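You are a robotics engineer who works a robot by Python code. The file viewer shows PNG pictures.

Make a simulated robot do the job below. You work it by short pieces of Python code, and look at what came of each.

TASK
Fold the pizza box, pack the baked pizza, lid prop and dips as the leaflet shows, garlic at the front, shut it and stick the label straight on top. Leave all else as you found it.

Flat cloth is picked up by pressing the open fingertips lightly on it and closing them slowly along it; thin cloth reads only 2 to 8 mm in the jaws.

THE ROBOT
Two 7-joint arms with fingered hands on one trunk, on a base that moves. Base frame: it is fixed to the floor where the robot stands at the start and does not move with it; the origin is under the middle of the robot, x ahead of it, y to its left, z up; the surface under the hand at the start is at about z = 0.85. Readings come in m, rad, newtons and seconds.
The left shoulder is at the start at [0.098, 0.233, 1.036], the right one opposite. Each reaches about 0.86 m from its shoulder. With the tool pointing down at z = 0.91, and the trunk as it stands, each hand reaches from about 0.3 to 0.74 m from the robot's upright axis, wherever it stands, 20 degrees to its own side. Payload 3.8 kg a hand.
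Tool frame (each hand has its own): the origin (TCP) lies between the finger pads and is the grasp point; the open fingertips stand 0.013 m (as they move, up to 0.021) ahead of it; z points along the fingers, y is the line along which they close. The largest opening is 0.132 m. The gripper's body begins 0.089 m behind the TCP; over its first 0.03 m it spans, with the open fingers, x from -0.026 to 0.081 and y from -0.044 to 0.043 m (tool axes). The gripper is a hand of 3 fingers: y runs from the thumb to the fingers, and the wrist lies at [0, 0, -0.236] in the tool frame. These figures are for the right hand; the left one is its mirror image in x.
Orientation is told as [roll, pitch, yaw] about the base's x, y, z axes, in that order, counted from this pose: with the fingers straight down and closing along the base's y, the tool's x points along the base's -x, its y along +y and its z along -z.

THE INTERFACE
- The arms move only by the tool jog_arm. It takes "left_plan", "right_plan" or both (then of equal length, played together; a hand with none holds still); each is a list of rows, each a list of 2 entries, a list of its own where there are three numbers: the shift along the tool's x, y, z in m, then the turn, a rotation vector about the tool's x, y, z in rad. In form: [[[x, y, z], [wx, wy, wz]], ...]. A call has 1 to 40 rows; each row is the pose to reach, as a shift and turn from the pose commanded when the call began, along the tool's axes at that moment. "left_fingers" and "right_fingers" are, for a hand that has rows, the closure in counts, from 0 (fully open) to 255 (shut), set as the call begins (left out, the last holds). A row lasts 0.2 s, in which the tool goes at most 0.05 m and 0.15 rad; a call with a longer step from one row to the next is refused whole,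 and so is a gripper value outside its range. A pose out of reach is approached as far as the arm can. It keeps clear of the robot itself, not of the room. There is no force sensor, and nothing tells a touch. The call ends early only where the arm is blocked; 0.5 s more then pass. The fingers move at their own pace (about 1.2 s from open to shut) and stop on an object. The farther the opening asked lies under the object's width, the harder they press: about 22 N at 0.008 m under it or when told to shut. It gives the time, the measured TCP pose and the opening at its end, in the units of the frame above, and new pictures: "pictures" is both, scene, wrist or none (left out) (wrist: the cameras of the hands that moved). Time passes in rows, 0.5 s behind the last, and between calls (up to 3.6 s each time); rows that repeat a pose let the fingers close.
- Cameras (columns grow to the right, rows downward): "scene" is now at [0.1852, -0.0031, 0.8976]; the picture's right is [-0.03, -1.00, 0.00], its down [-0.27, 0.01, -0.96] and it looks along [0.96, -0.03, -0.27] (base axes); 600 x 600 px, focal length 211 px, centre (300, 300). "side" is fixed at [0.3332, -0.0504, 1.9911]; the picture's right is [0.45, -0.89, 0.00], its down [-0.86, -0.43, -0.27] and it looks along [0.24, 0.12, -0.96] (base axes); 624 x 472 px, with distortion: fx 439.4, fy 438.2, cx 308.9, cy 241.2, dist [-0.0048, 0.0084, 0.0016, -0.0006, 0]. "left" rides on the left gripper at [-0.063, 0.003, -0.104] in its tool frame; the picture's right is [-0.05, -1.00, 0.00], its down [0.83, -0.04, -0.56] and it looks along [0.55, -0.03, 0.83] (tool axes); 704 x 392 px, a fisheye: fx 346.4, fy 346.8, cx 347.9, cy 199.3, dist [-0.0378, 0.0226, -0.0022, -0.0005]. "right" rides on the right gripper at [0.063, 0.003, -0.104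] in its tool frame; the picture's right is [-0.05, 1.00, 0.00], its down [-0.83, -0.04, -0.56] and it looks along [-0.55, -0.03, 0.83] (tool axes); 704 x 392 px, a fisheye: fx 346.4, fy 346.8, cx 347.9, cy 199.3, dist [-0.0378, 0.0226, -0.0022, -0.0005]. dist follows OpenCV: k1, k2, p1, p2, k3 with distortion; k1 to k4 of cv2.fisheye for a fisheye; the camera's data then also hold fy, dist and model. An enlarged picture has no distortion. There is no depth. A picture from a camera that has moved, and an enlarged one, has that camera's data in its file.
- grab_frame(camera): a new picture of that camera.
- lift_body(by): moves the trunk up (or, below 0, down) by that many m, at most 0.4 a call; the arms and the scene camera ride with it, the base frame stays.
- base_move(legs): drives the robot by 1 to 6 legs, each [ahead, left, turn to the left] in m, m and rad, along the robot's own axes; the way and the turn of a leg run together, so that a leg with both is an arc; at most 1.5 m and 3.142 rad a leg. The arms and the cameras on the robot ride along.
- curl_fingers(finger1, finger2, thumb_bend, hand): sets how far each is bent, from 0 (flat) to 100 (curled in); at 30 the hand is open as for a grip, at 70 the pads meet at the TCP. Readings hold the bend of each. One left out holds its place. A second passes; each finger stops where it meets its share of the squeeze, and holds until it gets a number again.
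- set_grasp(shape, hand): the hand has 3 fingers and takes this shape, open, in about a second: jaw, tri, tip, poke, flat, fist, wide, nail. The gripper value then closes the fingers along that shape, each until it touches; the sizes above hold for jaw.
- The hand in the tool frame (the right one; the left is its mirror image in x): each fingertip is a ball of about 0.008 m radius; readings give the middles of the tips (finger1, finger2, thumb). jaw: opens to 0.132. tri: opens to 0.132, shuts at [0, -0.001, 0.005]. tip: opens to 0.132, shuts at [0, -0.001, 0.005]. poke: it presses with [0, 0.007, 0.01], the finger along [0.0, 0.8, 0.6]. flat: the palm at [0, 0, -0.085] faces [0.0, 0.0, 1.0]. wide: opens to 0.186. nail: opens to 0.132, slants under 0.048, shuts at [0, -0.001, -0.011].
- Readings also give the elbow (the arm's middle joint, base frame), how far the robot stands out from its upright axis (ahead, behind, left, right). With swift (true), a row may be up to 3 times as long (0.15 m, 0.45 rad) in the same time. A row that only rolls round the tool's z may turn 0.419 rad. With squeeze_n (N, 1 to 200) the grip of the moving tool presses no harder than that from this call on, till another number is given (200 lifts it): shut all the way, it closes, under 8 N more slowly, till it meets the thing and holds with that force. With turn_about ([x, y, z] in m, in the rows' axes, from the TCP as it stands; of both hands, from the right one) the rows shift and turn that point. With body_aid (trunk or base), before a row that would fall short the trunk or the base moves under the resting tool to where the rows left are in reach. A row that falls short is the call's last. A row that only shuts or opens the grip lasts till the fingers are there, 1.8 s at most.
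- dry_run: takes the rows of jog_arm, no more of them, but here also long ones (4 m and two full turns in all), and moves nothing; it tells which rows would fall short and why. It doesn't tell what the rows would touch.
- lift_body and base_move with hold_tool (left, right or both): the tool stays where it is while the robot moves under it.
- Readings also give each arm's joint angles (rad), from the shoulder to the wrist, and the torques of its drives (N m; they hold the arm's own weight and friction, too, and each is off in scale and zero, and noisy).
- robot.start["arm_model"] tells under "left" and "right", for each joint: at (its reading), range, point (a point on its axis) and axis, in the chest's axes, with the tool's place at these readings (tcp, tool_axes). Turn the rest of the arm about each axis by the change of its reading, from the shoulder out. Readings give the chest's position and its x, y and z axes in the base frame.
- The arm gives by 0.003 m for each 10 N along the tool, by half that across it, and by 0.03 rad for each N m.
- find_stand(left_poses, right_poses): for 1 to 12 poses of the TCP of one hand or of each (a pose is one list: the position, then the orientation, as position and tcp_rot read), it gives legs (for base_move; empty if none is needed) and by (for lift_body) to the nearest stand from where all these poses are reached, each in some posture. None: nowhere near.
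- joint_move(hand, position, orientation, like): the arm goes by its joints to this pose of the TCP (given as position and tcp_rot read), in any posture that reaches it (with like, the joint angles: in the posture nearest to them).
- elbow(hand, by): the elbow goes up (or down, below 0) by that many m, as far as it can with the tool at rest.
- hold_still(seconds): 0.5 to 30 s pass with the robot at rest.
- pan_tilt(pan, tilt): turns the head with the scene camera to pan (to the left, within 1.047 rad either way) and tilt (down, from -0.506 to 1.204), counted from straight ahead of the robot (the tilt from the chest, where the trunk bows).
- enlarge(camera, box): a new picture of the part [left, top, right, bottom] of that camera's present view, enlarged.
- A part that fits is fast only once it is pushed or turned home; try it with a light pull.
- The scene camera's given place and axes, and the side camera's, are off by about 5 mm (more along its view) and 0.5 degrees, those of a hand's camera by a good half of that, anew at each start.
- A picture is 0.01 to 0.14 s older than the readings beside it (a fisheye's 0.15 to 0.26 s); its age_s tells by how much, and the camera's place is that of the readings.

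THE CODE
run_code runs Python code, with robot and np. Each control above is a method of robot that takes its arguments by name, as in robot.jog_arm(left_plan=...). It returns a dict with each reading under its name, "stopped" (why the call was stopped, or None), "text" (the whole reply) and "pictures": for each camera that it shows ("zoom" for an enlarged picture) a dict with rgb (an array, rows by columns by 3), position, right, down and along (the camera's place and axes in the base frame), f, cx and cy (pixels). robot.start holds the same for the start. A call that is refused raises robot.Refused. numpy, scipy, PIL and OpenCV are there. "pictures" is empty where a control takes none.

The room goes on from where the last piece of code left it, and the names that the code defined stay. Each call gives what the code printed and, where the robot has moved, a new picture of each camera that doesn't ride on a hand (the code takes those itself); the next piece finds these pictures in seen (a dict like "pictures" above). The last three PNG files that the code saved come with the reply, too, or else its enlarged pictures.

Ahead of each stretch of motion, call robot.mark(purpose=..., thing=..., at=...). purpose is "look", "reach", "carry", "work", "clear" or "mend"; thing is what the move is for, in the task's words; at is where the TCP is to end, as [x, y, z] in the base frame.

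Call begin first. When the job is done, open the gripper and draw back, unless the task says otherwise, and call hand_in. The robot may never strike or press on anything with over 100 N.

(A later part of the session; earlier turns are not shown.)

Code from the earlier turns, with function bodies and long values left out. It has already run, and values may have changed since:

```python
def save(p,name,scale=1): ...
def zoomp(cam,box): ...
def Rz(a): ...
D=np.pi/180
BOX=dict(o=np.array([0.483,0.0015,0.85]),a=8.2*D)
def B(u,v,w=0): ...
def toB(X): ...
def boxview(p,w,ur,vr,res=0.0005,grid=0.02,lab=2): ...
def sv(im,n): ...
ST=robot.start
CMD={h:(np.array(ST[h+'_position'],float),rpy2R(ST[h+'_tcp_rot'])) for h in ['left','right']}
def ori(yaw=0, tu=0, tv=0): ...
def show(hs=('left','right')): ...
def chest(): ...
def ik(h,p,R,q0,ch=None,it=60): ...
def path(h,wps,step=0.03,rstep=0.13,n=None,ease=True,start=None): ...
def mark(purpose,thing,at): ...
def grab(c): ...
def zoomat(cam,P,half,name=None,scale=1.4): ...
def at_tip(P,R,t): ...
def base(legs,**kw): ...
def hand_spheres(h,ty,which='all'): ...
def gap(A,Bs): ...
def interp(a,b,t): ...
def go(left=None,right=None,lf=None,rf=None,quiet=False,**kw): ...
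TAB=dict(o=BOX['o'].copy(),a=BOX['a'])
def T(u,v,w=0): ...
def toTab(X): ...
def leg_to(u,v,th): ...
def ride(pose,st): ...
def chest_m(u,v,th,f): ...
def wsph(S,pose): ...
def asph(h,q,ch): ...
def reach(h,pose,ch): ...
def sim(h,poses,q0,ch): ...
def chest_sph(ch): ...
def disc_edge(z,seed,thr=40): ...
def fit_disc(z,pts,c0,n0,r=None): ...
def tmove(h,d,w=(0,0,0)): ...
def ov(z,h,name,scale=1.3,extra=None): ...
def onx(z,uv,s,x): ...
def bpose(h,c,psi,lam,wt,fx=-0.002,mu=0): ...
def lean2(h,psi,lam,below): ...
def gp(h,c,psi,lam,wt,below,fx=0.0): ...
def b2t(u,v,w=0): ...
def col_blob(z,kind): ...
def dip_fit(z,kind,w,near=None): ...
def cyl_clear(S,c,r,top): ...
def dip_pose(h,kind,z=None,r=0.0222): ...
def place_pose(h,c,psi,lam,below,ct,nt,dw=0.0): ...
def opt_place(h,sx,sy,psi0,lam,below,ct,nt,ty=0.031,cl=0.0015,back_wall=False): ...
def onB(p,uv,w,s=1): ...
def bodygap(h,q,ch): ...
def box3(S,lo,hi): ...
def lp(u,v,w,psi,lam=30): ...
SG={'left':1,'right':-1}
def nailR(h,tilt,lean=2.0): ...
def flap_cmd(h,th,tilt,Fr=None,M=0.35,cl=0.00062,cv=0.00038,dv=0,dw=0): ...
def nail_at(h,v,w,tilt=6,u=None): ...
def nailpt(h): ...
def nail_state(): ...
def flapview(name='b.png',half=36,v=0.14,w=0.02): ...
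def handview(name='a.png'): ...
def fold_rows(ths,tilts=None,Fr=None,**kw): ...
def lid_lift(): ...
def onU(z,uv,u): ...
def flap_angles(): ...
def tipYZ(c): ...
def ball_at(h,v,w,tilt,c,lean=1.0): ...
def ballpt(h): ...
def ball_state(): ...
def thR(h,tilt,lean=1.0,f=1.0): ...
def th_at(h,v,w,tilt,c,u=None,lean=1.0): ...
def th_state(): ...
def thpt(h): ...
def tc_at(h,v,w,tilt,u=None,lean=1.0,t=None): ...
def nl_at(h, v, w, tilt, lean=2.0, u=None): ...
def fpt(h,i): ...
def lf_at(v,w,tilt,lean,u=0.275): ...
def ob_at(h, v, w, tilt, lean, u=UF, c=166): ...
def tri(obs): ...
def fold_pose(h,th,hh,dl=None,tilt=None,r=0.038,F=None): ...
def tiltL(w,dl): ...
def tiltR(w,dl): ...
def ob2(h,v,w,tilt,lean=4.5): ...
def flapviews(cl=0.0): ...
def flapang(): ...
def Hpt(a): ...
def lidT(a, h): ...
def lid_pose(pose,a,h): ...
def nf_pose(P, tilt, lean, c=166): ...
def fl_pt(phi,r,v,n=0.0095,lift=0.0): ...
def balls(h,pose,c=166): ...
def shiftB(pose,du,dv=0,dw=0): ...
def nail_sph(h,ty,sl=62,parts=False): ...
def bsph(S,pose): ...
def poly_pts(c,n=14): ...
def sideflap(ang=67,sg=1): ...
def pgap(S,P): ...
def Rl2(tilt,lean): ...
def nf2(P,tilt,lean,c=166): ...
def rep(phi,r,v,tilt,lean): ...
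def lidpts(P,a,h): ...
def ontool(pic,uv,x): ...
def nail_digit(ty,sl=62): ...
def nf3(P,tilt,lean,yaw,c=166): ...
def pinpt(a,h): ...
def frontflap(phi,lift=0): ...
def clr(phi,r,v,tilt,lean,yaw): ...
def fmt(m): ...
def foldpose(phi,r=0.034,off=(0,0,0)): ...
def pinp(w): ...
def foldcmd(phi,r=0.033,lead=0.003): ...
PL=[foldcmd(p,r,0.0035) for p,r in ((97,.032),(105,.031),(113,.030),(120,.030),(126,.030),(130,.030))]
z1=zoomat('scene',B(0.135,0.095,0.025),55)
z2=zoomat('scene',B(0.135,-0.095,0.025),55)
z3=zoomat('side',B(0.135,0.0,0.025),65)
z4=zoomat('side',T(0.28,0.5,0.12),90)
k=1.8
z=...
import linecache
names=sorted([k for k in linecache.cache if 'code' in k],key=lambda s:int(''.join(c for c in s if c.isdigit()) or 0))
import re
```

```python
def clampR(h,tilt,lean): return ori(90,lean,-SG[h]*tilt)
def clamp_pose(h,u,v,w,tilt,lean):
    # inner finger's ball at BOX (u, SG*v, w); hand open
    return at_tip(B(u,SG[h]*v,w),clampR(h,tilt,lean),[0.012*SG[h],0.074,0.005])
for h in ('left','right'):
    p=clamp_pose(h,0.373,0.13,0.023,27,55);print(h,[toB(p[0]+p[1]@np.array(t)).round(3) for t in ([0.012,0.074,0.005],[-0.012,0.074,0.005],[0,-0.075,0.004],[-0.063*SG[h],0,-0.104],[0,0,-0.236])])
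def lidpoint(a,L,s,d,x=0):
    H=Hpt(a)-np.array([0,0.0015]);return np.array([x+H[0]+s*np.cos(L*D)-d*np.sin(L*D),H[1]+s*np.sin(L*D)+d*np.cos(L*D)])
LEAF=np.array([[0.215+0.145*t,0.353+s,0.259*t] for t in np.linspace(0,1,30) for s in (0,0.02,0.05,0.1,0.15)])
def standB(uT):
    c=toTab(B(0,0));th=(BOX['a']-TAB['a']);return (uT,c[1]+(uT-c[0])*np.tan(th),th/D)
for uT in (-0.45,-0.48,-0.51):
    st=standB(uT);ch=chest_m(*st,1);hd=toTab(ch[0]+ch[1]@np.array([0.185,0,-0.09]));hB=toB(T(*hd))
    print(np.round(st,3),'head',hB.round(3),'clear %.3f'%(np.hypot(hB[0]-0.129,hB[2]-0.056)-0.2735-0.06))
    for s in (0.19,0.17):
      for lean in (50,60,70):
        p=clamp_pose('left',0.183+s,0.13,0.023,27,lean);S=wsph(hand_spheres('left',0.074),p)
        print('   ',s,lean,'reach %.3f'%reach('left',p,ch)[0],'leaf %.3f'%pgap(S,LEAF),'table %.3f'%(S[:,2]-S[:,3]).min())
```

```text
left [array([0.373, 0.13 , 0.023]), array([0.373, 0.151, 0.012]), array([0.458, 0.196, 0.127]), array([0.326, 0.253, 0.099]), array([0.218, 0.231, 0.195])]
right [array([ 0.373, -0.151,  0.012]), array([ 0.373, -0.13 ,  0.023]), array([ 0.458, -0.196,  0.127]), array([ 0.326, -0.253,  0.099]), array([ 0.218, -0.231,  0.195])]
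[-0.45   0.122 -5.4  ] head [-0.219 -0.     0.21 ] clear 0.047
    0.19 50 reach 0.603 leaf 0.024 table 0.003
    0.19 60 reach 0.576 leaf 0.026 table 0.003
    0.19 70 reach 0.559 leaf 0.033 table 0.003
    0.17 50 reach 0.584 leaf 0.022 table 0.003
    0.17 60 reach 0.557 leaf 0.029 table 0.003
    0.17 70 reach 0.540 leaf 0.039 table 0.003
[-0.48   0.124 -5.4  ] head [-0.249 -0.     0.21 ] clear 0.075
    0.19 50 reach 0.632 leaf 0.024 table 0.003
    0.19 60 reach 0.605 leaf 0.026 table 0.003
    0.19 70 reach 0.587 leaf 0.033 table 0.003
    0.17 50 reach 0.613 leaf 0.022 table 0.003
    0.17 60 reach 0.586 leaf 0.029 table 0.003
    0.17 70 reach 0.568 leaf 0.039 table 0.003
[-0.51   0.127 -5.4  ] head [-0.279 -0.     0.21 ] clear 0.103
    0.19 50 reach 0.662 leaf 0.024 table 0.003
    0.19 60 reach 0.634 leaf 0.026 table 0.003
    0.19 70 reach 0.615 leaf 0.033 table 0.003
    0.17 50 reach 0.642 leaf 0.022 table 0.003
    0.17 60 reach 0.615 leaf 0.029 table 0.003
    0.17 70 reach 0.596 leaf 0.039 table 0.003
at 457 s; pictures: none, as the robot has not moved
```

```python
S_CL,D_CL=0.185,0.0225
AL=np.array([(0,0),(10,6),(20,13),(40,29),(60,46),(80,62),(100,76),(115,85),(128,89),(140,90),(180,90)])
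LEAN=np.array([(0,62),(20,50),(45,36),(62,32),(80,38),(100,50),(115,55),(130,50),(150,38),(168,28)])
def swing(L,v=0.124,x=0.0,tilt=27,s=None,d=None,a=None,lean=None):
    a=np.interp(L,*AL.T) if a is None else a;P=lidpoint(a,L,s or S_CL,d or D_CL,x);ln=np.interp(L,*LEAN.T) if lean is None else lean
    return clamp_pose('left',P[0],v,P[1],tilt,ln),clamp_pose('right',P[0],v,P[1],tilt,ln)
def check2(PLl,PRr,ch,qL,qR,stride=2,lab=None):
    a=sim('right',PRr,qR,ch);b=sim('left',PLl,qL,ch);n=len(PRr)
    hs=np.r_[chest_sph(ch),[[*toTab(ch[0]+ch[1]@np.array([0.185,0,-0.09])),0.062]]]
    hr,hl=hand_spheres('right',0.074),hand_spheres('left',0.074)
    for i in list(range(0,n-1,stride))+[n-1]:
        SRr=np.r_[asph('right',a[i][0],ch)[3:]*[1,1,1,0.9],wsph(hr,PRr[i])];SLl=np.r_[asph('left',b[i][0],ch)[3:]*[1,1,1,0.9],wsph(hl,PLl[i])]
        print(lab[i] if lab is not None else i,'R e%.3f d%.3f'%(a[i][1],reach('right',PRr[i],ch)[0]),a[i][2].round(2),a[i][0].round(1),'| L e%.3f d%.3f'%(b[i][1],reach('left',PLl[i],ch)[0]),b[i][2].round(2),b[i][0].round(1),'gap %.3f body %.3f minv %.3f leaf %.3f'%(gap(SRr,SLl),min(gap(SRr[4:],hs),gap(SLl[4:],hs)),(SRr[:,1]-SRr[:,3]).min(),pgap(SLl,LEAF)))
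    return b[-1][0],a[-1][0]
np.set_printoptions(linewidth=250,suppress=True)
outL=[foldcmd(p,r,0.0) for p,r in ((120,.031),(105,.032),(90,.033),(75,.034),(62,.034))]
o1=foldpose(58,0.036,(0.004,0.008,0.02));o2=foldpose(58,0.036,(-0.01,0.02,0.075))
hovL=clamp_pose('left',0.35,0.150,0.095,25,52);hovR=clamp_pose('right',0.35,0.155,0.095,25,52)
PL=outL+path('left',[o1,o2,hovL],start=outL[-1],step=0.025)
PR=[CMD['right']]*4+path('right',[pinp(0.03),at_tip(B(0.33,-0.05,0.10),ori(10,18,3),[0,0,0.005]),hovR],n=len(PL)-4)
print(len(PL),len(PR))
qL,qR=check2(PL,PR,chest(),ST['left_joint angles'],ST['right_joint angles'])
st=standB(-0.47);ch2=chest_m(*st,1)
x,y,hd=ST['robot x, y, heading'];s0=np.r_[toTab([x,y,0.85])[:2],(hd-TAB['a'])/D]
for t in np.linspace(0,1,11):
    c=chest_m(*(s0+(np.array(st)-s0)*t),1);qL=ik('left',*hovL,qL,c)[0];qR=ik('right',*hovR,qR,c)[0]
Ls=list(range(0,168,6))+[168]
dn=[[interp(hv,e,t) for t in (0,0.3,0.6,1)] for hv,e in zip((hovL,hovR),swing(0,0.15))]
SW=[swing(L) for L in Ls]
check2(dn[0]+[p[0] for p in SW],dn[1]+[p[1] for p in SW],ch2,qL,qR,2,lab=['h','h','h','pre']+Ls)
```

```text
26 26
0 R e0.000 d0.588 [-0.   -0.15  0.37] [ 1.9  0.2 -2.1  0.9 -1.1  0.9  2.6] | L e0.000 d0.591 [0.02 0.32 0.32] [ 1.6  0.7 -1.6  0.9 -1.2  0.7 -1.3] gap 0.052 body 0.071 minv -0.245 leaf 0.121
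2 R e0.000 d0.588 [-0.   -0.15  0.37] [ 1.9  0.2 -2.1  0.9 -1.1  0.9  2.6] | L e0.000 d0.600 [0.01 0.33 0.29] [ 1.5  0.7 -1.4  0.8 -1.1  0.7 -1.7] gap 0.056 body 0.071 minv -0.245 leaf 0.085
4 R e0.000 d0.585 [-0.   -0.15  0.38] [ 1.9  0.2 -2.1  0.9 -1.1  0.9  2.6] | L e0.000 d0.606 [0.01 0.33 0.27] [ 1.4  0.6 -1.3  0.8 -1.   0.6 -1.8] gap 0.056 body 0.070 minv -0.246 leaf 0.073
6 R e0.000 d0.573 [-0.   -0.16  0.41] [ 2.   0.3 -2.1  1.  -1.1  0.9  2.6] | L e0.000 d0.603 [0.01 0.34 0.29] [ 1.4  0.7 -1.3  0.8 -1.   0.7 -1.8] gap 0.067 body 0.071 minv -0.249 leaf 0.067
8 R e0.000 d0.553 [-0.01 -0.18  0.44] [ 2.1  0.4 -2.1  1.2 -1.2  0.9  2.6] | L e0.000 d0.586 [0.   0.37 0.32] [ 1.5  0.8 -1.4  0.9 -1.1  0.7 -1.7] gap 0.071 body 0.078 minv -0.257 leaf 0.075
10 R e0.000 d0.532 [-0.01 -0.2   0.46] [ 2.1  0.4 -2.1  1.3 -1.2  0.8  2.6] | L e0.000 d0.571 [-0.01  0.39  0.33] [ 1.5  0.9 -1.4  1.1 -1.1  0.6 -1.5] gap 0.087 body 0.083 minv -0.263 leaf 0.075
12 R e0.000 d0.509 [-0.02 -0.21  0.49] [ 2.2  0.5 -2.1  1.4 -1.4  0.8  2.6] | L e0.000 d0.553 [-0.02  0.41  0.34] [ 1.5  0.9 -1.5  1.2 -1.1  0.5 -1.2] gap 0.112 body 0.084 minv -0.265 leaf 0.080
14 R e0.000 d0.486 [-0.03 -0.21  0.51] [ 2.2  0.5 -2.2  1.6 -1.5  0.7  2.6] | L e0.000 d0.535 [-0.03  0.43  0.36] [ 1.6  1.  -1.6  1.3 -1.1  0.3 -0.9] gap 0.144 body 0.086 minv -0.267 leaf 0.081
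16 R e0.000 d0.465 [-0.04 -0.22  0.52] [ 2.3  0.5 -2.3  1.7 -1.8  0.6  2.7] | L e0.000 d0.517 [-0.03  0.43  0.39] [ 1.7  1.1 -1.8  1.4 -1.1  0.2 -0.5] gap 0.182 body 0.089 minv -0.272 leaf 0.058
18 R e0.000 d0.448 [-0.04 -0.24  0.52] [ 2.3  0.6 -2.4  1.7 -2.1  0.6  2.8] | L e0.000 d0.501 [-0.04  0.42  0.43] [ 1.9  1.1 -2.1  1.5 -1.  -0.  -0.2] gap 0.213 body 0.096 minv -0.288 leaf 0.040
20 R e0.000 d0.438 [-0.04 -0.26  0.52] [ 2.3  0.7 -2.4  1.8 -2.3  0.6  2.8] | L e0.000 d0.488 [-0.04  0.41  0.45] [ 2.   1.  -2.3  1.6 -0.8 -0.1 -0. ] gap 0.231 body 0.109 minv -0.314 leaf 0.031
22 R e0.000 d0.434 [-0.04 -0.29  0.51] [ 2.2  0.7 -2.4  1.8 -2.6  0.6  2.8] | L e0.000 d0.479 [-0.04  0.41  0.47] [ 2.   1.  -2.4  1.6 -0.7 -0.2  0. ] gap 0.251 body 0.123 minv -0.342 leaf 0.030
24 R e0.000 d0.435 [-0.04 -0.32  0.5 ] [ 2.2  0.8 -2.4  1.8 -2.8  0.6  2.8] | L e0.000 d0.473 [-0.04  0.41  0.48] [ 2.1  1.  -2.5  1.6 -0.5 -0.2  0.1] gap 0.273 body 0.136 minv -0.369 leaf 0.033
25 R e0.000 d0.437 [-0.05 -0.34  0.48] [ 2.1  0.9 -2.3  1.8 -2.8  0.6  2.7] | L e0.000 d0.470 [-0.05  0.41  0.48] [ 2.1  1.  -2.5  1.6 -0.5 -0.2  0.2] gap 0.285 body 0.147 minv -0.391 leaf 0.035
h R e0.000 d0.580 [-0.16 -0.21  0.41] [ 1.9  0.7 -2.4  1.  -2.8 -0.1  2.7] | L e0.000 d0.580 [-0.1   0.4   0.41] [ 1.9  0.7 -2.3  1.  -0.4  0.1  0.2] gap 0.285 body 0.134 minv -0.263 leaf 0.035
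h R e0.000 d0.581 [-0.16 -0.24  0.36] [ 1.7  0.7 -2.   1.  -2.8  0.1  2.4] | L e0.000 d0.581 [-0.09  0.4   0.38] [ 1.8  0.7 -2.3  1.  -0.4 -0.1  0.2] gap 0.282 body 0.140 minv -0.292 leaf 0.017
0 R e0.000 d0.587 [-0.16 -0.24  0.29] [ 1.5  0.7 -1.6  0.9 -2.8  0.3  2.1] | L e0.000 d0.587 [-0.09  0.37  0.35] [ 1.8  0.6 -2.4  0.9 -0.3 -0.3  0.2] gap 0.228 body 0.132 minv -0.294 leaf 0.034
12 R e0.000 d0.585 [-0.15 -0.22  0.37] [ 1.8  0.7 -2.1  0.9 -2.2  0.1  2. ] | L e0.000 d0.585 [-0.09  0.38  0.39] [ 1.9  0.6 -2.3  0.9 -0.4 -0.   0.2] gap 0.228 body 0.132 minv -0.269 leaf 0.039
24 R e0.000 d0.583 [-0.15 -0.18  0.43] [ 2.   0.6 -2.5  0.9 -2.6 -0.2  2.7] | L e0.000 d0.583 [-0.1   0.39  0.42] [ 1.9  0.7 -2.3  0.9 -0.4  0.2  0.2] gap 0.228 body 0.119 minv -0.234 leaf 0.054
36 R e0.009 d0.580 [-0.16 -0.19  0.46] [ 2.1  0.6 -2.5  1.  -2.8 -0.3  2.9] | L e0.000 d0.580 [-0.11  0.4   0.44] [ 2.   0.7 -2.3  1.  -0.4  0.4  0.2] gap 0.228 body 0.121 minv -0.244 leaf 0.079
48 R e0.025 d0.571 [-0.18 -0.21  0.48] [ 2.2  0.7 -2.5  1.1 -2.8 -0.4  2.9] | L e0.000 d0.571 [-0.12  0.41  0.47] [ 2.1  0.8 -2.3  1.  -0.4  0.5  0.2] gap 0.228 body 0.126 minv -0.258 leaf 0.110
60 R e0.038 d0.545 [-0.2  -0.22  0.51] [ 2.3  0.8 -2.5  1.3 -2.8 -0.4  2.8] | L e0.000 d0.545 [-0.14  0.42  0.51] [ 2.2  0.9 -2.3  1.2 -0.4  0.5  0.3] gap 0.228 body 0.133 minv -0.275 leaf 0.128
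72 R e0.044 d0.492 [-0.24 -0.25  0.55] [ 2.4  0.9 -2.5  1.6 -2.8 -0.2  2.8] | L e0.000 d0.492 [-0.18  0.44  0.55] [ 2.4  0.9 -2.5  1.5 -0.4  0.3  0.4] gap 0.228 body 0.143 minv -0.301 leaf 0.152
84 R e0.000 d0.426 [-0.28 -0.28  0.57] [ 2.5  1.1 -2.4  1.8 -1.3  0.3  1.2] | L e0.000 d0.426 [-0.22  0.47  0.58] [ 2.6  1.  -2.5  1.8 -1.2  0.2  1.1] gap 0.228 body 0.155 minv -0.334 leaf 0.187
96 R e0.000 d0.350 [-0.32 -0.32  0.56] [ 2.5  1.3 -2.4  2.1 -2.2  0.4  2.1] | L e0.000 d0.350 [-0.24  0.53  0.56] [ 2.5  1.3 -2.4  2.1 -2.2  0.5  2. ] gap 0.228 body 0.158 minv -0.372 leaf 0.230
108 R e0.000 d0.284 [-0.34 -0.35  0.54] [ 2.5  1.4 -2.3  2.4 -2.5  0.7  2.3] | L e0.000 d0.284 [-0.25  0.56  0.53] [ 2.5  1.4 -2.3  2.4 -2.5  0.7  2.3] gap 0.228 body 0.101 minv -0.402 leaf 0.268
120 R e0.011 d0.241 [-0.34 -0.33  0.57] [ 2.7  1.3 -2.5  2.5 -2.7  0.7  2.6] | L e0.011 d0.241 [-0.26  0.54  0.57] [ 2.7  1.3 -2.5  2.5 -2.7  0.7  2.6] gap 0.228 body 0.067 minv -0.378 leaf 0.291
132 R e0.025 d0.225 [-0.34 -0.33  0.56] [ 2.6  1.3 -2.5  2.5 -2.7  0.6  2.5] | L e0.025 d0.225 [-0.26  0.55  0.56] [ 2.6  1.3 -2.5  2.5 -2.7  0.6  2.5] gap 0.228 body 0.060 minv -0.385 leaf 0.295
144 R e0.021 d0.230 [-0.33 -0.34  0.54] [ 2.5  1.3 -2.5  2.5 -2.7  0.5  2.5] | L e0.021 d0.230 [-0.24  0.55  0.54] [ 2.5  1.3 -2.5  2.5 -2.7  0.5  2.5] gap 0.228 body 0.071 minv -0.390 leaf 0.285
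156 R e0.009 d0.246 [-0.31 -0.34  0.53] [ 2.4  1.3 -2.5  2.5 -2.8  0.5  2.5] | L e0.009 d0.246 [-0.22  0.54  0.53] [ 2.4  1.3 -2.5  2.5 -2.8  0.5  2.5] gap 0.228 body 0.089 minv -0.388 leaf 0.268
168 R e0.000 d0.273 [-0.28 -0.33  0.51] [ 2.3  1.2 -2.5  2.4 -2.8  0.4  2.5] | L e0.000 d0.273 [-0.2   0.54  0.51] [ 2.3  1.2 -2.5  2.4 -2.8  0.4  2.5] gap 0.228 body 0.109 minv -0.385 leaf 0.247
at 457 s; pictures: none, as the robot has not moved
```

```python
XD=0.11
def xof(L): t=np.clip(L/24,0,1);return XD*(t*t*(3-2*t))
LEAN=np.array([(0,34),(12,38),(24,38),(45,30),(62,20),(80,16),(100,18),(130,18),(150,16),(168,14)])
hovL=clamp_pose('left',0.35,0.150,0.095,24,30);hovR=clamp_pose('right',0.35,0.155,0.095,24,30)
PL=outL+path('left',[o1,o2,hovL],start=outL[-1],step=0.025)
PR=[CMD['right']]*4+path('right',[pinp(0.03),at_tip(B(0.33,-0.05,0.10),ori(10,16,3),[0,0,0.005]),hovR],n=len(PL)-4)
qL,qR=check2(PL,PR,chest(),ST['left_joint angles'],ST['right_joint angles'],3)
dn=[[interp(hv,e,t) for t in (0,0.3,0.6,1)] for hv,e in zip((hovL,hovR),swing(0,0.15))]
SW=[swing(L,x=xof(L)) for L in Ls]
check2(dn[0]+[p[0] for p in SW],dn[1]+[p[1] for p in SW],chest(),qL,qR,1,lab=['h','h','h','pre']+Ls)
ch=chest();hd=ch[0]+ch[1]@np.array([0.185,0,-0.09]);hB=toB(hd);print(hB,'clear',np.hypot(hB[0]-0.129-XD,hB[2]-0.056)-0.2735-0.06)
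```

```text
0.3 -2.   1.  -1.1  0.9  2.6] | L e0.000 d0.603 [0.01 0.34 0.29] [ 1.4  0.7 -1.3  0.8 -1.1  0.7 -1.8] gap 0.066 body 0.072 minv -0.249 leaf 0.067
9 R e0.000 d0.550 [-0.01 -0.2   0.45] [ 2.1  0.4 -2.   1.2 -1.1  0.9  2.5] | L e0.000 d0.581 [0.   0.37 0.33] [ 1.5  0.8 -1.4  1.  -1.1  0.6 -1.6] gap 0.075 body 0.083 minv -0.261 leaf 0.076
12 R e0.000 d0.523 [-0.01 -0.22  0.47] [ 2.1  0.5 -2.1  1.4 -1.3  0.8  2.4] | L e0.000 d0.565 [-0.01  0.39  0.35] [ 1.6  0.9 -1.5  1.1 -1.1  0.6 -1.1] gap 0.115 body 0.094 minv -0.275 leaf 0.082
15 R e0.000 d0.501 [-0.02 -0.25  0.48] [ 2.1  0.6 -2.1  1.5 -1.4  0.7  2.2] | L e0.000 d0.552 [-0.01  0.41  0.37] [ 1.6  1.  -1.6  1.2 -1.1  0.5 -0.7] gap 0.164 body 0.108 minv -0.307 leaf 0.082
18 R e0.000 d0.492 [-0.03 -0.29  0.48] [ 2.1  0.7 -2.1  1.5 -1.5  0.6  2. ] | L e0.000 d0.546 [-0.02  0.41  0.39] [ 1.7  1.  -1.7  1.2 -1.   0.5 -0.3] gap 0.216 body 0.124 minv -0.341 leaf 0.051
21 R e0.000 d0.496 [-0.03 -0.32  0.46] [ 2.   0.8 -2.1  1.5 -1.5  0.5  1.6] | L e0.000 d0.546 [-0.02  0.41  0.4 ] [ 1.7  1.  -1.8  1.2 -1.   0.5 -0. ] gap 0.243 body 0.140 minv -0.373 leaf 0.027
24 R e0.000 d0.510 [-0.03 -0.35  0.44] [ 1.9  0.9 -2.   1.4 -1.4  0.5  1.2] | L e0.000 d0.551 [-0.02  0.41  0.4 ] [ 1.8  1.  -1.8  1.2 -0.9  0.6  0.2] gap 0.274 body 0.155 minv -0.401 leaf 0.013
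25 R e0.000 d0.517 [-0.04 -0.36  0.43] [ 1.9  0.9 -2.   1.4 -1.3  0.5  1. ] | L e0.000 d0.554 [-0.02  0.41  0.4 ] [ 1.8  1.  -1.9  1.2 -0.9  0.6  0.3] gap 0.285 body 0.160 minv -0.409 leaf 0.009
h R e0.000 d0.517 [-0.04 -0.36  0.43] [ 1.9  0.9 -2.   1.4 -1.3  0.5  1. ] | L e0.000 d0.554 [-0.02  0.41  0.4 ] [ 1.8  1.  -1.9  1.2 -0.9  0.6  0.3] gap 0.285 body 0.160 minv -0.409 leaf 0.009
h R e0.000 d0.519 [-0.03 -0.35  0.42] [ 1.9  0.9 -2.   1.4 -1.4  0.4  1.1] | L e0.000 d0.557 [-0.02  0.41  0.39] [ 1.7  1.  -1.8  1.2 -0.9  0.6  0.2] gap 0.284 body 0.159 minv -0.406 leaf 0.007
h R e0.000 d0.523 [-0.03 -0.35  0.41] [ 1.8  0.8 -2.   1.4 -1.5  0.3  1.2] | L e0.000 d0.561 [-0.02  0.41  0.37] [ 1.7  1.  -1.8  1.1 -0.8  0.5  0.2] gap 0.282 body 0.158 minv -0.401 leaf 0.010
pre R e0.000 d0.530 [-0.02 -0.34  0.4 ] [ 1.8  0.8 -2.1  1.3 -1.6  0.2  1.3] | L e0.000 d0.569 [-0.02  0.41  0.35] [ 1.6  1.  -1.8  1.1 -0.8  0.5  0.1] gap 0.280 body 0.156 minv -0.393 leaf 0.022
0 R e0.000 d0.534 [-0.01 -0.32  0.4 ] [ 1.8  0.7 -2.1  1.3 -1.6  0.2  1.4] | L e0.000 d0.564 [-0.01  0.4   0.36] [ 1.6  0.9 -1.8  1.1 -0.8  0.4  0.2] gap 0.228 body 0.147 minv -0.373 leaf 0.040
6 R e0.000 d0.535 [-0.01 -0.32  0.41] [ 1.9  0.7 -2.1  1.3 -1.6  0.3  1.4] | L e0.000 d0.564 [-0.01  0.4   0.37] [ 1.7  0.9 -1.8  1.1 -0.9  0.4  0.3] gap 0.228 body 0.145 minv -0.372 leaf 0.039
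12 R e0.000 d0.555 [-0.01 -0.31  0.4 ] [ 1.8  0.7 -2.   1.2 -1.4  0.3  1.2] | L e0.000 d0.584 [-0.    0.38  0.36] [ 1.6  0.9 -1.8  1.  -0.8  0.5  0.2] gap 0.228 body 0.144 minv -0.366 leaf 0.049
18 R e0.000 d0.581 [-0.01 -0.3   0.38] [ 1.8  0.7 -1.8  1.  -1.3  0.5  0.9] | L e0.000 d0.611 [0.01 0.34 0.35] [ 1.6  0.7 -1.7  0.7 -0.8  0.6  0.1] gap 0.228 body 0.142 minv -0.356 leaf 0.038
24 R e0.000 d0.586 [-0.   -0.3   0.38] [ 1.8  0.7 -1.8  0.9 -1.2  0.5  0.8] | L e0.000 d0.616 [0.02 0.33 0.35] [ 1.7  0.7 -1.7  0.6 -0.8  0.7  0.1] gap 0.228 body 0.140 minv -0.353 leaf 0.045
30 R e0.000 d0.582 [-0.01 -0.31  0.4 ] [ 1.8  0.7 -1.8  1.  -1.2  0.6  0.8] | L e0.000 d0.612 [0.01 0.34 0.37] [ 1.7  0.7 -1.7  0.6 -0.8  0.8  0.1] gap 0.228 body 0.141 minv -0.359 leaf 0.047
36 R e0.000 d0.577 [-0.01 -0.31  0.41] [ 1.8  0.7 -1.8  1.  -1.2  0.6  0.8] | L e0.000 d0.607 [0.01 0.35 0.39] [ 1.7  0.8 -1.7  0.7 -0.8  0.8  0.1] gap 0.228 body 0.142 minv -0.365 leaf 0.039
42 R e0.000 d0.571 [-0.02 -0.32  0.42] [ 1.9  0.8 -1.7  1.  -1.1  0.7  0.8] | L e0.000 d0.601 [0.   0.36 0.4 ] [ 1.8  0.8 -1.7  0.8 -0.8  0.9  0.2] gap 0.228 body 0.144 minv -0.372 leaf 0.034
48 R e0.000 d0.566 [-0.02 -0.33  0.43] [ 1.9  0.8 -1.7  1.1 -1.1  0.8  0.7] | L e0.000 d0.597 [-0.    0.36  0.41] [ 1.8  0.9 -1.7  0.8 -0.8  0.9  0.2] gap 0.228 body 0.145 minv -0.377 leaf 0.035
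54 R e0.000 d0.563 [-0.03 -0.33  0.44] [ 1.9  0.8 -1.7  1.1 -1.1  0.8  0.7] | L e0.000 d0.595 [-0.01  0.37  0.42] [ 1.8  0.9 -1.7  0.8 -0.8  1.   0.2] gap 0.228 body 0.146 minv -0.381 leaf 0.041
60 R e0.000 d0.559 [-0.03 -0.33  0.45] [ 1.9  0.8 -1.7  1.1 -1.   0.9  0.7] | L e0.000 d0.591 [-0.01  0.37  0.43] [ 1.9  0.9 -1.7  0.9 -0.8  1.1  0.2] gap 0.228 body 0.148 minv -0.386 leaf 0.051
66 R e0.000 d0.548 [-0.04 -0.34  0.45] [ 2.   0.9 -1.7  1.2 -1.   0.9  0.7] | L e0.000 d0.580 [-0.02  0.38  0.44] [ 1.9  1.  -1.7  1.  -0.8  1.1  0.2] gap 0.228 body 0.151 minv -0.395 leaf 0.064
72 R e0.000 d0.533 [-0.05 -0.35  0.46] [ 2.   0.9 -1.7  1.3 -1.   0.9  0.8] | L e0.000 d0.565 [-0.03  0.4   0.45] [ 1.9  1.  -1.8  1.1 -0.8  1.1  0.3] gap 0.228 body 0.155 minv -0.406 leaf 0.079
78 R e0.000 d0.517 [-0.05 -0.36  0.47] [ 2.   1.  -1.7  1.4 -1.   0.9  0.8] | L e0.000 d0.549 [-0.04  0.42  0.46] [ 2.   1.1 -1.8  1.2 -0.8  1.1  0.3] gap 0.228 body 0.159 minv -0.416 leaf 0.096
84 R e0.000 d0.495 [-0.07 -0.38  0.48] [ 2.   1.  -1.7  1.5 -1.   0.9  0.9] | L e0.000 d0.528 [-0.06  0.43  0.47] [ 2.   1.2 -1.8  1.3 -0.8  1.   0.4] gap 0.228 body 0.164 minv -0.428 leaf 0.115
90 R e0.000 d0.471 [-0.08 -0.39  0.49] [ 2.1  1.1 -1.7  1.6 -1.1  0.9  1. ] | L e0.000 d0.503 [-0.08  0.45  0.48] [ 2.   1.2 -1.8  1.5 -0.8  1.   0.4] gap 0.228 body 0.169 minv -0.439 leaf 0.134
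96 R e0.000 d0.446 [-0.09 -0.4   0.5 ] [ 2.1  1.1 -1.8  1.7 -1.1  0.8  1.1] | L e0.000 d0.478 [-0.1   0.47  0.48] [ 2.1  1.3 -1.8  1.6 -0.9  0.9  0.5] gap 0.228 body 0.173 minv -0.448 leaf 0.142
102 R e0.000 d0.421 [-0.1 -0.4  0.5] [ 2.1  1.2 -1.8  1.9 -1.2  0.8  1.2] | L e0.000 d0.454 [-0.11  0.48  0.48] [ 2.1  1.4 -1.8  1.7 -0.9  0.9  0.5] gap 0.228 body 0.176 minv -0.456 leaf 0.150
108 R e0.000 d0.399 [-0.11 -0.41  0.51] [ 2.2  1.2 -1.8  1.9 -1.2  0.8  1.2] | L e0.000 d0.433 [-0.13  0.49  0.48] [ 2.1  1.4 -1.9  1.8 -0.9  0.9  0.6] gap 0.228 body 0.173 minv -0.462 leaf 0.157
114 R e0.000 d0.378 [-0.11 -0.41  0.51] [ 2.2  1.2 -1.8  2.  -1.3  0.7  1.3] | L e0.000 d0.411 [-0.14  0.5   0.48] [ 2.1  1.5 -1.9  1.9 -1.   0.8  0.6] gap 0.228 body 0.159 minv -0.467 leaf 0.164
120 R e0.000 d0.358 [-0.12 -0.42  0.51] [ 2.2  1.2 -1.9  2.1 -1.4  0.7  1.4] | L e0.000 d0.392 [-0.15  0.51  0.48] [ 2.1  1.5 -1.9  2.  -1.   0.8  0.7] gap 0.228 body 0.143 minv -0.470 leaf 0.169
126 R e0.000 d0.340 [-0.12 -0.42  0.51] [ 2.2  1.2 -1.9  2.2 -1.5  0.7  1.5] | L e0.000 d0.375 [-0.16  0.52  0.47] [ 2.1  1.6 -1.9  2.1 -1.1  0.8  0.7] gap 0.228 body 0.126 minv -0.472 leaf 0.174
132 R e0.000 d0.325 [-0.12 -0.42  0.51] [ 2.2  1.2 -1.9  2.2 -1.5  0.6  1.6] | L e0.000 d0.360 [-0.17  0.52  0.47] [ 2.1  1.6 -1.9  2.1 -1.1  0.7  0.7] gap 0.228 body 0.112 minv -0.473 leaf 0.177
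138 R e0.000 d0.314 [-0.12 -0.42  0.51] [ 2.2  1.2 -1.9  2.3 -1.6  0.6  1.7] | L e0.000 d0.349 [-0.17  0.52  0.47] [ 2.1  1.6 -2.   2.2 -1.2  0.7  0.7] gap 0.228 body 0.104 minv -0.472 leaf 0.179
144 R e0.000 d0.306 [-0.11 -0.42  0.5 ] [ 2.1  1.2 -2.   2.3 -1.7  0.6  1.8] | L e0.000 d0.341 [-0.17  0.53  0.46] [ 2.   1.6 -2.   2.2 -1.2  0.7  0.8] gap 0.228 body 0.098 minv -0.471 leaf 0.179
150 R e0.000 d0.300 [-0.1  -0.42  0.49] [ 2.1  1.2 -2.   2.3 -1.8  0.6  1.8] | L e0.000 d0.336 [-0.17  0.53  0.46] [ 2.   1.6 -2.   2.2 -1.2  0.6  0.8] gap 0.228 body 0.095 minv -0.470 leaf 0.177
156 R e0.000 d0.298 [-0.1  -0.42  0.48] [ 2.1  1.2 -2.   2.3 -1.9  0.6  1.9] | L e0.000 d0.333 [-0.16  0.53  0.45] [ 2.   1.6 -2.   2.2 -1.3  0.6  0.8] gap 0.228 body 0.095 minv -0.469 leaf 0.174
162 R e0.000 d0.298 [-0.09 -0.42  0.47] [ 2.   1.2 -2.   2.3 -2.   0.6  1.9] | L e0.000 d0.334 [-0.16  0.52  0.45] [ 1.9  1.6 -2.1  2.2 -1.3  0.6  0.8] gap 0.228 body 0.096 minv -0.467 leaf 0.170
168 R e0.000 d0.302 [-0.08 -0.41  0.45] [ 1.9  1.1 -2.   2.3 -2.1  0.6  2. ] | L e0.000 d0.337 [-0.15  0.52  0.44] [ 1.9  1.5 -2.1  2.2 -1.3  0.5  0.8] gap 0.228 body 0.097 minv -0.466 leaf 0.164
[-0.10106949 -0.08366261  0.21369   ] clear 0.041351159478522914
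at 457 s; pictures: none, as the robot has not moved
```

```python
PL=outL+path('left',[o1,o2],start=outL[-1],step=0.025)
PR=[CMD['right']]*4+path('right',[pinp(0.03),at_tip(B(0.325,-0.045,0.085),ori(4,15,2),[0,0,0.005])],n=len(PL)-4)
mark('clear',"lid's front flap",PL[-1][0])
go(left=PL,right=PR)
save(grab('left'),'a.png',1.3);z=zoomat('scene',B(0.40,0.0,0.03),80);save(z,'b.png',1.4)
s=zoomp('side',[200,120,420,400]);sv(boxview(s,0.002,(-0.2,0.52),(-0.2,0.2),res=0.0008,grid=0.02),'c.png')
```

```text
left B [455.   84.8 109.7] err [-0.8  1.6 -1.9] roterr [-0.  -0.1  0. ] w 0.0443 elb [ 48. 288. 319.] q [ 1.49  0.79 -1.36  0.96 -1.1   0.66 -1.68]
    tips(B) [[469.8, 115.8, 114.2], [452.0, 117.8, 99.5], [435.9, 63.1, 129.2]] tq [19.95, 5.3, 3.99, 2.21, -0.11, -0.61, -0.16]
right B [325.9 -43.7  91.5] err [2.2 1.4 1.7] roterr [-0.2 -0.   0.1] w 0.1322 elb [  90. -264.  437.] q [ 2.05  0.38 -2.04  1.15 -1.13  0.93  2.61]
    tips(B) [[309.8, 29.4, 84.4], [333.6, 30.6, 90.2], [331.9, -118.0, 86.2]] tq [16.36, 5.79, 4.26, -3.51, -0.18, -0.14, 0.02]
at 460 s; pictures: scene, side, a.png, b.png, c.png
```

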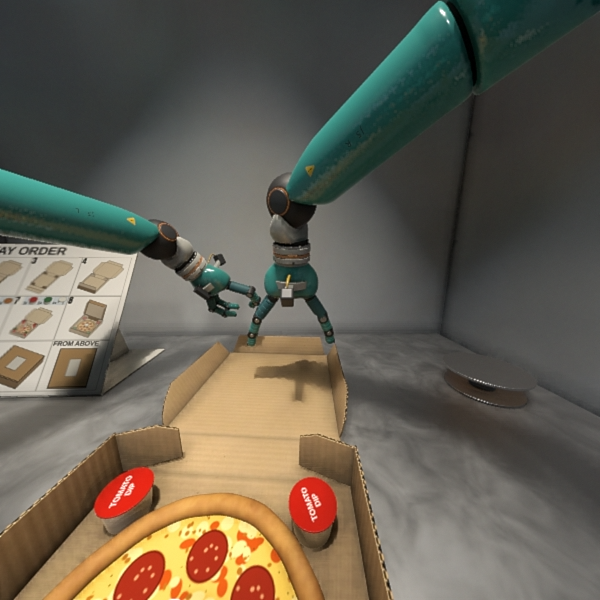

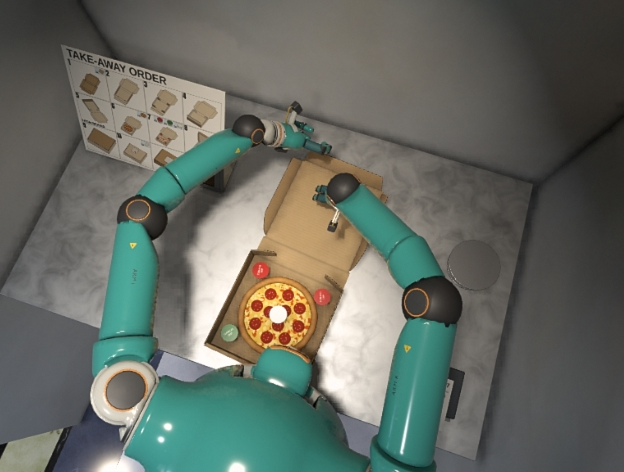

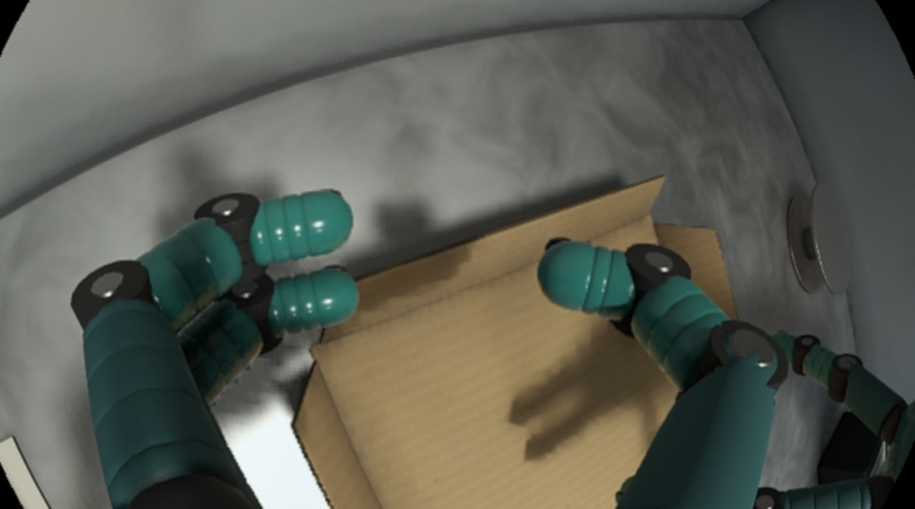

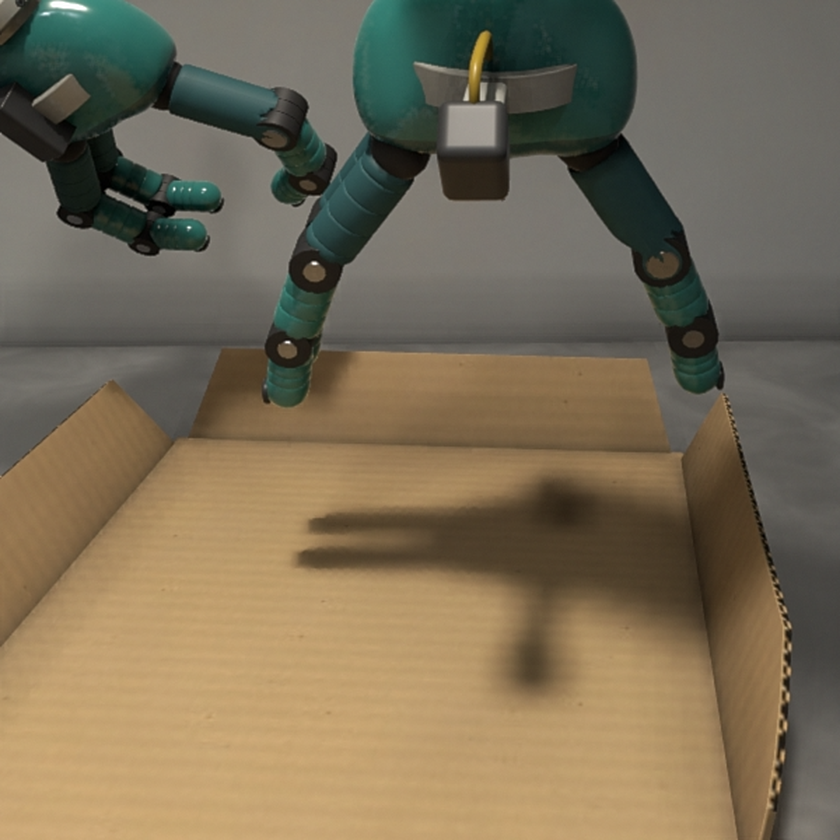

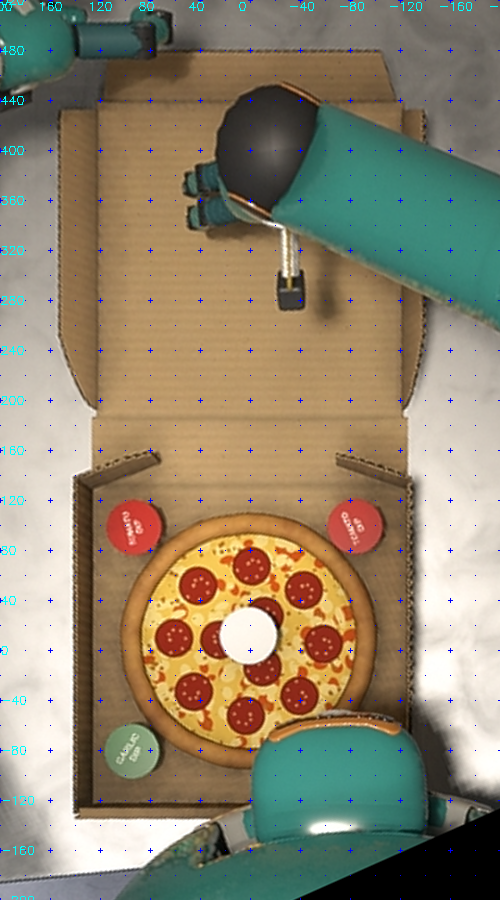

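```python
st=standB(-0.355);st=(st[0],st[1]-0.004,st[2]);print(st)
def unride(pose,st):
    x,y,hd=ST['robot x, y, heading'];P=T(st[0],st[1]);dR=Rz(TAB['a']+st[2]*D-hd)
    return (np.array([x,y,0])+dR.T@(pose[0]-np.array([P[0],P[1],0])),dR.T@pose[1])
hovL=clamp_pose('left',0.335,0.125,0.10,22,34);hovR=clamp_pose('right',0.335,0.165,0.095,24,34)
aL,aR=unride(hovL,st),unride(hovR,st);print(toB(aL[0]),toB(aR[0]))
PL=path('left',[aL],n=14);PR=path('right',[aR],n=len(PL))
qL,qR=check2(PL,PR,chest(),ST['left_joint angles'],ST['right_joint angles'],3)
print('lowest',min((bsph(hand_spheres('left',0.074),p)@[0,0,1,-1]).min() for p in PL),min((bsph(hand_spheres('right',0.074),p)@[0,0,1,-1]).min() for p in PR))
XD=0.09;ch2=chest_m(*st,1)
LEAN=np.array([(0,36),(12,38),(24,40),(45,32),(62,22),(80,16),(100,18),(130,18),(150,16),(168,14)])
dn=[[interp(hv,e,t) for t in (0,0.3,0.6,1)] for hv,e in zip((hovL,hovR),swing(0,0.15))]
SW=[swing(L,x=xof(L)) for L in Ls]
check2(dn[0]+[p[0] for p in SW],dn[1]+[p[1] for p in SW],ch2,qL,qR,2,lab=['h','h','h','pre']+Ls)
hB=toB(ch2[0]+ch2[1]@np.array([0.185,0,-0.09]));print(hB,'clear',np.hypot(hB[0]-0.129-XD,hB[2]-0.056)-0.2735-0.06)
```

```text
(-0.355, 0.10867188219424065, -5.4)
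[0.4126696  0.10121949 0.13771519] [ 0.43113235 -0.24594969  0.13170874]
0 R e0.000 d0.546 [-0.01 -0.2   0.44] [ 2.1  0.4 -2.1  1.2 -1.2  0.9  2.6] | L e0.000 d0.578 [0.   0.38 0.32] [ 1.5  0.8 -1.4  1.  -1.1  0.6 -1.5] gap 0.080 body 0.083 minv -0.262 leaf 0.078
3 R e0.000 d0.528 [-0.01 -0.23  0.46] [ 2.1  0.5 -2.1  1.3 -1.3  0.8  2.4] | L e0.000 d0.563 [-0.    0.39  0.34] [ 1.6  0.9 -1.5  1.1 -1.1  0.5 -1.1] gap 0.108 body 0.098 minv -0.281 leaf 0.091
6 R e0.000 d0.510 [-0.02 -0.27  0.47] [ 2.1  0.7 -2.1  1.4 -1.4  0.7  2.2] | L e0.000 d0.546 [-0.01  0.39  0.38] [ 1.7  0.9 -1.7  1.2 -1.2  0.4 -0.5] gap 0.156 body 0.117 minv -0.323 leaf 0.109
9 R e0.000 d0.502 [-0.03 -0.32  0.46] [ 2.   0.8 -2.1  1.5 -1.5  0.5  1.8] | L e0.000 d0.533 [-0.01  0.38  0.41] [ 1.8  0.9 -1.9  1.3 -1.2  0.3  0.1] gap 0.214 body 0.139 minv -0.371 leaf 0.095
12 R e0.000 d0.508 [-0.04 -0.36  0.45] [ 2.   0.9 -2.1  1.4 -1.4  0.4  1.3] | L e0.000 d0.526 [-0.01  0.37  0.44] [ 1.9  0.9 -2.1  1.3 -1.2  0.3  0.5] gap 0.242 body 0.159 minv -0.414 leaf 0.090
15 R e0.000 d0.523 [-0.05 -0.4   0.42] [ 1.8  1.  -1.9  1.4 -1.3  0.5  0.8] | L e0.000 d0.523 [-0.01  0.36  0.45] [ 2.   0.9 -2.1  1.4 -1.1  0.4  0.8] gap 0.270 body 0.154 minv -0.448 leaf 0.094
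lowest 0.05695379515698017 0.07508085421299981
h R e0.000 d0.518 [-0.09 -0.32  0.42] [ 1.8  1.  -1.9  1.4 -1.3  0.5  0.8] | L e0.000 d0.515 [-0.01  0.44  0.46] [ 2.   0.9 -2.2  1.4 -1.1  0.3  0.8] gap 0.270 body 0.154 minv -0.375 leaf 0.046
h R e0.000 d0.538 [-0.08 -0.31  0.38] [ 1.7  1.  -1.9  1.3 -1.3  0.4  0.7] | L e0.000 d0.537 [0.   0.45 0.41] [ 1.8  0.9 -2.1  1.3 -1.1  0.3  0.7] gap 0.276 body 0.165 minv -0.363 leaf 0.015
0 R e0.000 d0.553 [-0.06 -0.28  0.36] [ 1.7  0.8 -1.9  1.2 -1.3  0.3  0.8] | L e0.000 d0.553 [0.01 0.43 0.38] [ 1.7  0.8 -2.   1.2 -1.1  0.3  0.7] gap 0.228 body 0.163 minv -0.337 leaf 0.037
12 R e0.000 d0.572 [-0.05 -0.27  0.36] [ 1.7  0.8 -1.8  1.  -1.2  0.4  0.7] | L e0.000 d0.573 [0.01 0.42 0.38] [ 1.7  0.8 -1.9  1.  -1.   0.4  0.6] gap 0.228 body 0.159 minv -0.325 leaf 0.043
24 R e0.000 d0.587 [-0.05 -0.26  0.37] [ 1.7  0.8 -1.7  0.9 -1.1  0.5  0.6] | L e0.000 d0.587 [0.02 0.41 0.38] [ 1.8  0.8 -1.8  0.9 -1.   0.5  0.5] gap 0.228 body 0.152 minv -0.312 leaf 0.044
36 R e0.000 d0.577 [-0.06 -0.27  0.4 ] [ 1.8  0.8 -1.7  1.  -1.1  0.6  0.6] | L e0.000 d0.577 [0.01 0.42 0.41] [ 1.8  0.8 -1.8  1.  -1.   0.6  0.5] gap 0.228 body 0.154 minv -0.323 leaf 0.033
48 R e0.000 d0.567 [-0.07 -0.28  0.42] [ 1.9  0.9 -1.7  1.1 -1.1  0.8  0.6] | L e0.000 d0.567 [-0.    0.44  0.43] [ 1.9  0.9 -1.8  1.1 -0.9  0.7  0.5] gap 0.228 body 0.157 minv -0.334 leaf 0.042
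60 R e0.000 d0.560 [-0.08 -0.29  0.44] [ 1.9  0.9 -1.6  1.1 -1.   0.9  0.5] | L e0.000 d0.561 [-0.01  0.45  0.45] [ 2.   0.9 -1.8  1.1 -0.9  0.9  0.5] gap 0.228 body 0.159 minv -0.342 leaf 0.064
72 R e0.000 d0.539 [-0.09 -0.31  0.45] [ 1.9  1.  -1.6  1.3 -1.   1.   0.6] | L e0.000 d0.539 [-0.03  0.47  0.47] [ 2.   1.  -1.8  1.3 -0.9  0.9  0.5] gap 0.228 body 0.166 minv -0.359 leaf 0.095
84 R e0.000 d0.505 [-0.12 -0.33  0.47] [ 2.   1.1 -1.7  1.5 -1.   1.   0.7] | L e0.000 d0.505 [-0.05  0.49  0.48] [ 2.1  1.1 -1.8  1.5 -0.9  0.9  0.6] gap 0.228 body 0.175 minv -0.381 leaf 0.131
96 R e0.000 d0.454 [-0.15 -0.35  0.48] [ 2.   1.2 -1.7  1.7 -1.1  0.9  0.8] | L e0.000 d0.454 [-0.07  0.52  0.5 ] [ 2.1  1.2 -1.9  1.7 -1.   0.8  0.8] gap 0.228 body 0.187 minv -0.405 leaf 0.150
108 R e0.000 d0.407 [-0.17 -0.37  0.48] [ 2.1  1.3 -1.7  1.9 -1.1  0.8  1. ] | L e0.000 d0.407 [-0.1   0.54  0.5 ] [ 2.2  1.3 -1.9  1.9 -1.1  0.8  0.9] gap 0.228 body 0.195 minv -0.423 leaf 0.166
120 R e0.000 d0.365 [-0.19 -0.38  0.48] [ 2.1  1.4 -1.8  2.1 -1.2  0.8  1.1] | L e0.000 d0.366 [-0.11  0.56  0.5 ] [ 2.2  1.4 -2.   2.1 -1.2  0.7  1. ] gap 0.228 body 0.178 minv -0.436 leaf 0.180
132 R e0.000 d0.331 [-0.2  -0.39  0.48] [ 2.1  1.5 -1.8  2.2 -1.4  0.7  1.2] | L e0.000 d0.332 [-0.12  0.57  0.5 ] [ 2.2  1.4 -2.   2.2 -1.3  0.6  1.1] gap 0.228 body 0.150 minv -0.444 leaf 0.189
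144 R e0.000 d0.311 [-0.2  -0.4   0.47] [ 2.   1.5 -1.9  2.3 -1.5  0.7  1.3] | L e0.000 d0.312 [-0.12  0.57  0.49] [ 2.2  1.4 -2.1  2.3 -1.4  0.6  1.2] gap 0.228 body 0.137 minv -0.447 leaf 0.190
156 R e0.000 d0.303 [-0.19 -0.4   0.45] [ 2.   1.4 -1.9  2.3 -1.6  0.6  1.4] | L e0.000 d0.303 [-0.11  0.57  0.48] [ 2.1  1.4 -2.1  2.3 -1.6  0.5  1.3] gap 0.228 body 0.134 minv -0.447 leaf 0.185
168 R e0.000 d0.307 [-0.18 -0.39  0.44] [ 1.9  1.4 -2.   2.3 -1.8  0.5  1.5] | L e0.000 d0.307 [-0.09  0.56  0.46] [ 2.   1.4 -2.2  2.3 -1.8  0.4  1.4] gap 0.228 body 0.137 minv -0.445 leaf 0.175
[-0.12334758 -0.00398225  0.21016767] clear 0.04195909928689623
at 460 s; pictures: none, as the robot has not moved
```

```python
rl=ride(CMD['left'],st);print('leaf after ride',pgap(wsph(nail_sph('left',0.031),rl),LEAF),toB(rl[0]))
assert pgap(wsph(nail_sph('left',0.031),rl),LEAF)>0.025
mark('reach',"lid's side flaps",rl[0])
lg=leg_to(*st);print(lg)
r=base([lg]);show()
```

```text
leaf after ride 0.04505877731911963 [0.43568221 0.13291752 0.11156843]
[-0.02608209884791575, 0.08845489661151365, -0.053130780944158795]
stopped: None
stand [-0.359  0.109] -5.2 out [0.757, 0.28, 0.432, 0.303]
left B [435.2 131.7 109.9] err [0. 0. 0.] roterr [0. 0. 0.] w 0.0443 elb [ 37. 360. 317.] q [ 1.49  0.79 -1.36  0.95 -1.1   0.66 -1.69]
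    tips(B) [[451.6, 161.9, 114.4], [433.8, 164.9, 99.8], [415.0, 111.0, 129.4]] tq [19.99, 6.04, 4.1, 2.12, -0.09, -0.54, -0.25]
right B [299.9  13.9  90.7] err [0. 0. 0.] roterr [0. 0. 0.] w 0.1322 elb [  54. -197.  438.] q [ 2.05  0.38 -2.04  1.15 -1.13  0.93  2.61]
    tips(B) [[287.7, 87.8, 83.5], [311.6, 87.7, 89.3], [302.1, -60.6, 85.4]] tq [16.48, 5.87, 4.22, -3.35, -0.19, -0.1, 0.04]
at 461 s; pictures: scene, side
```

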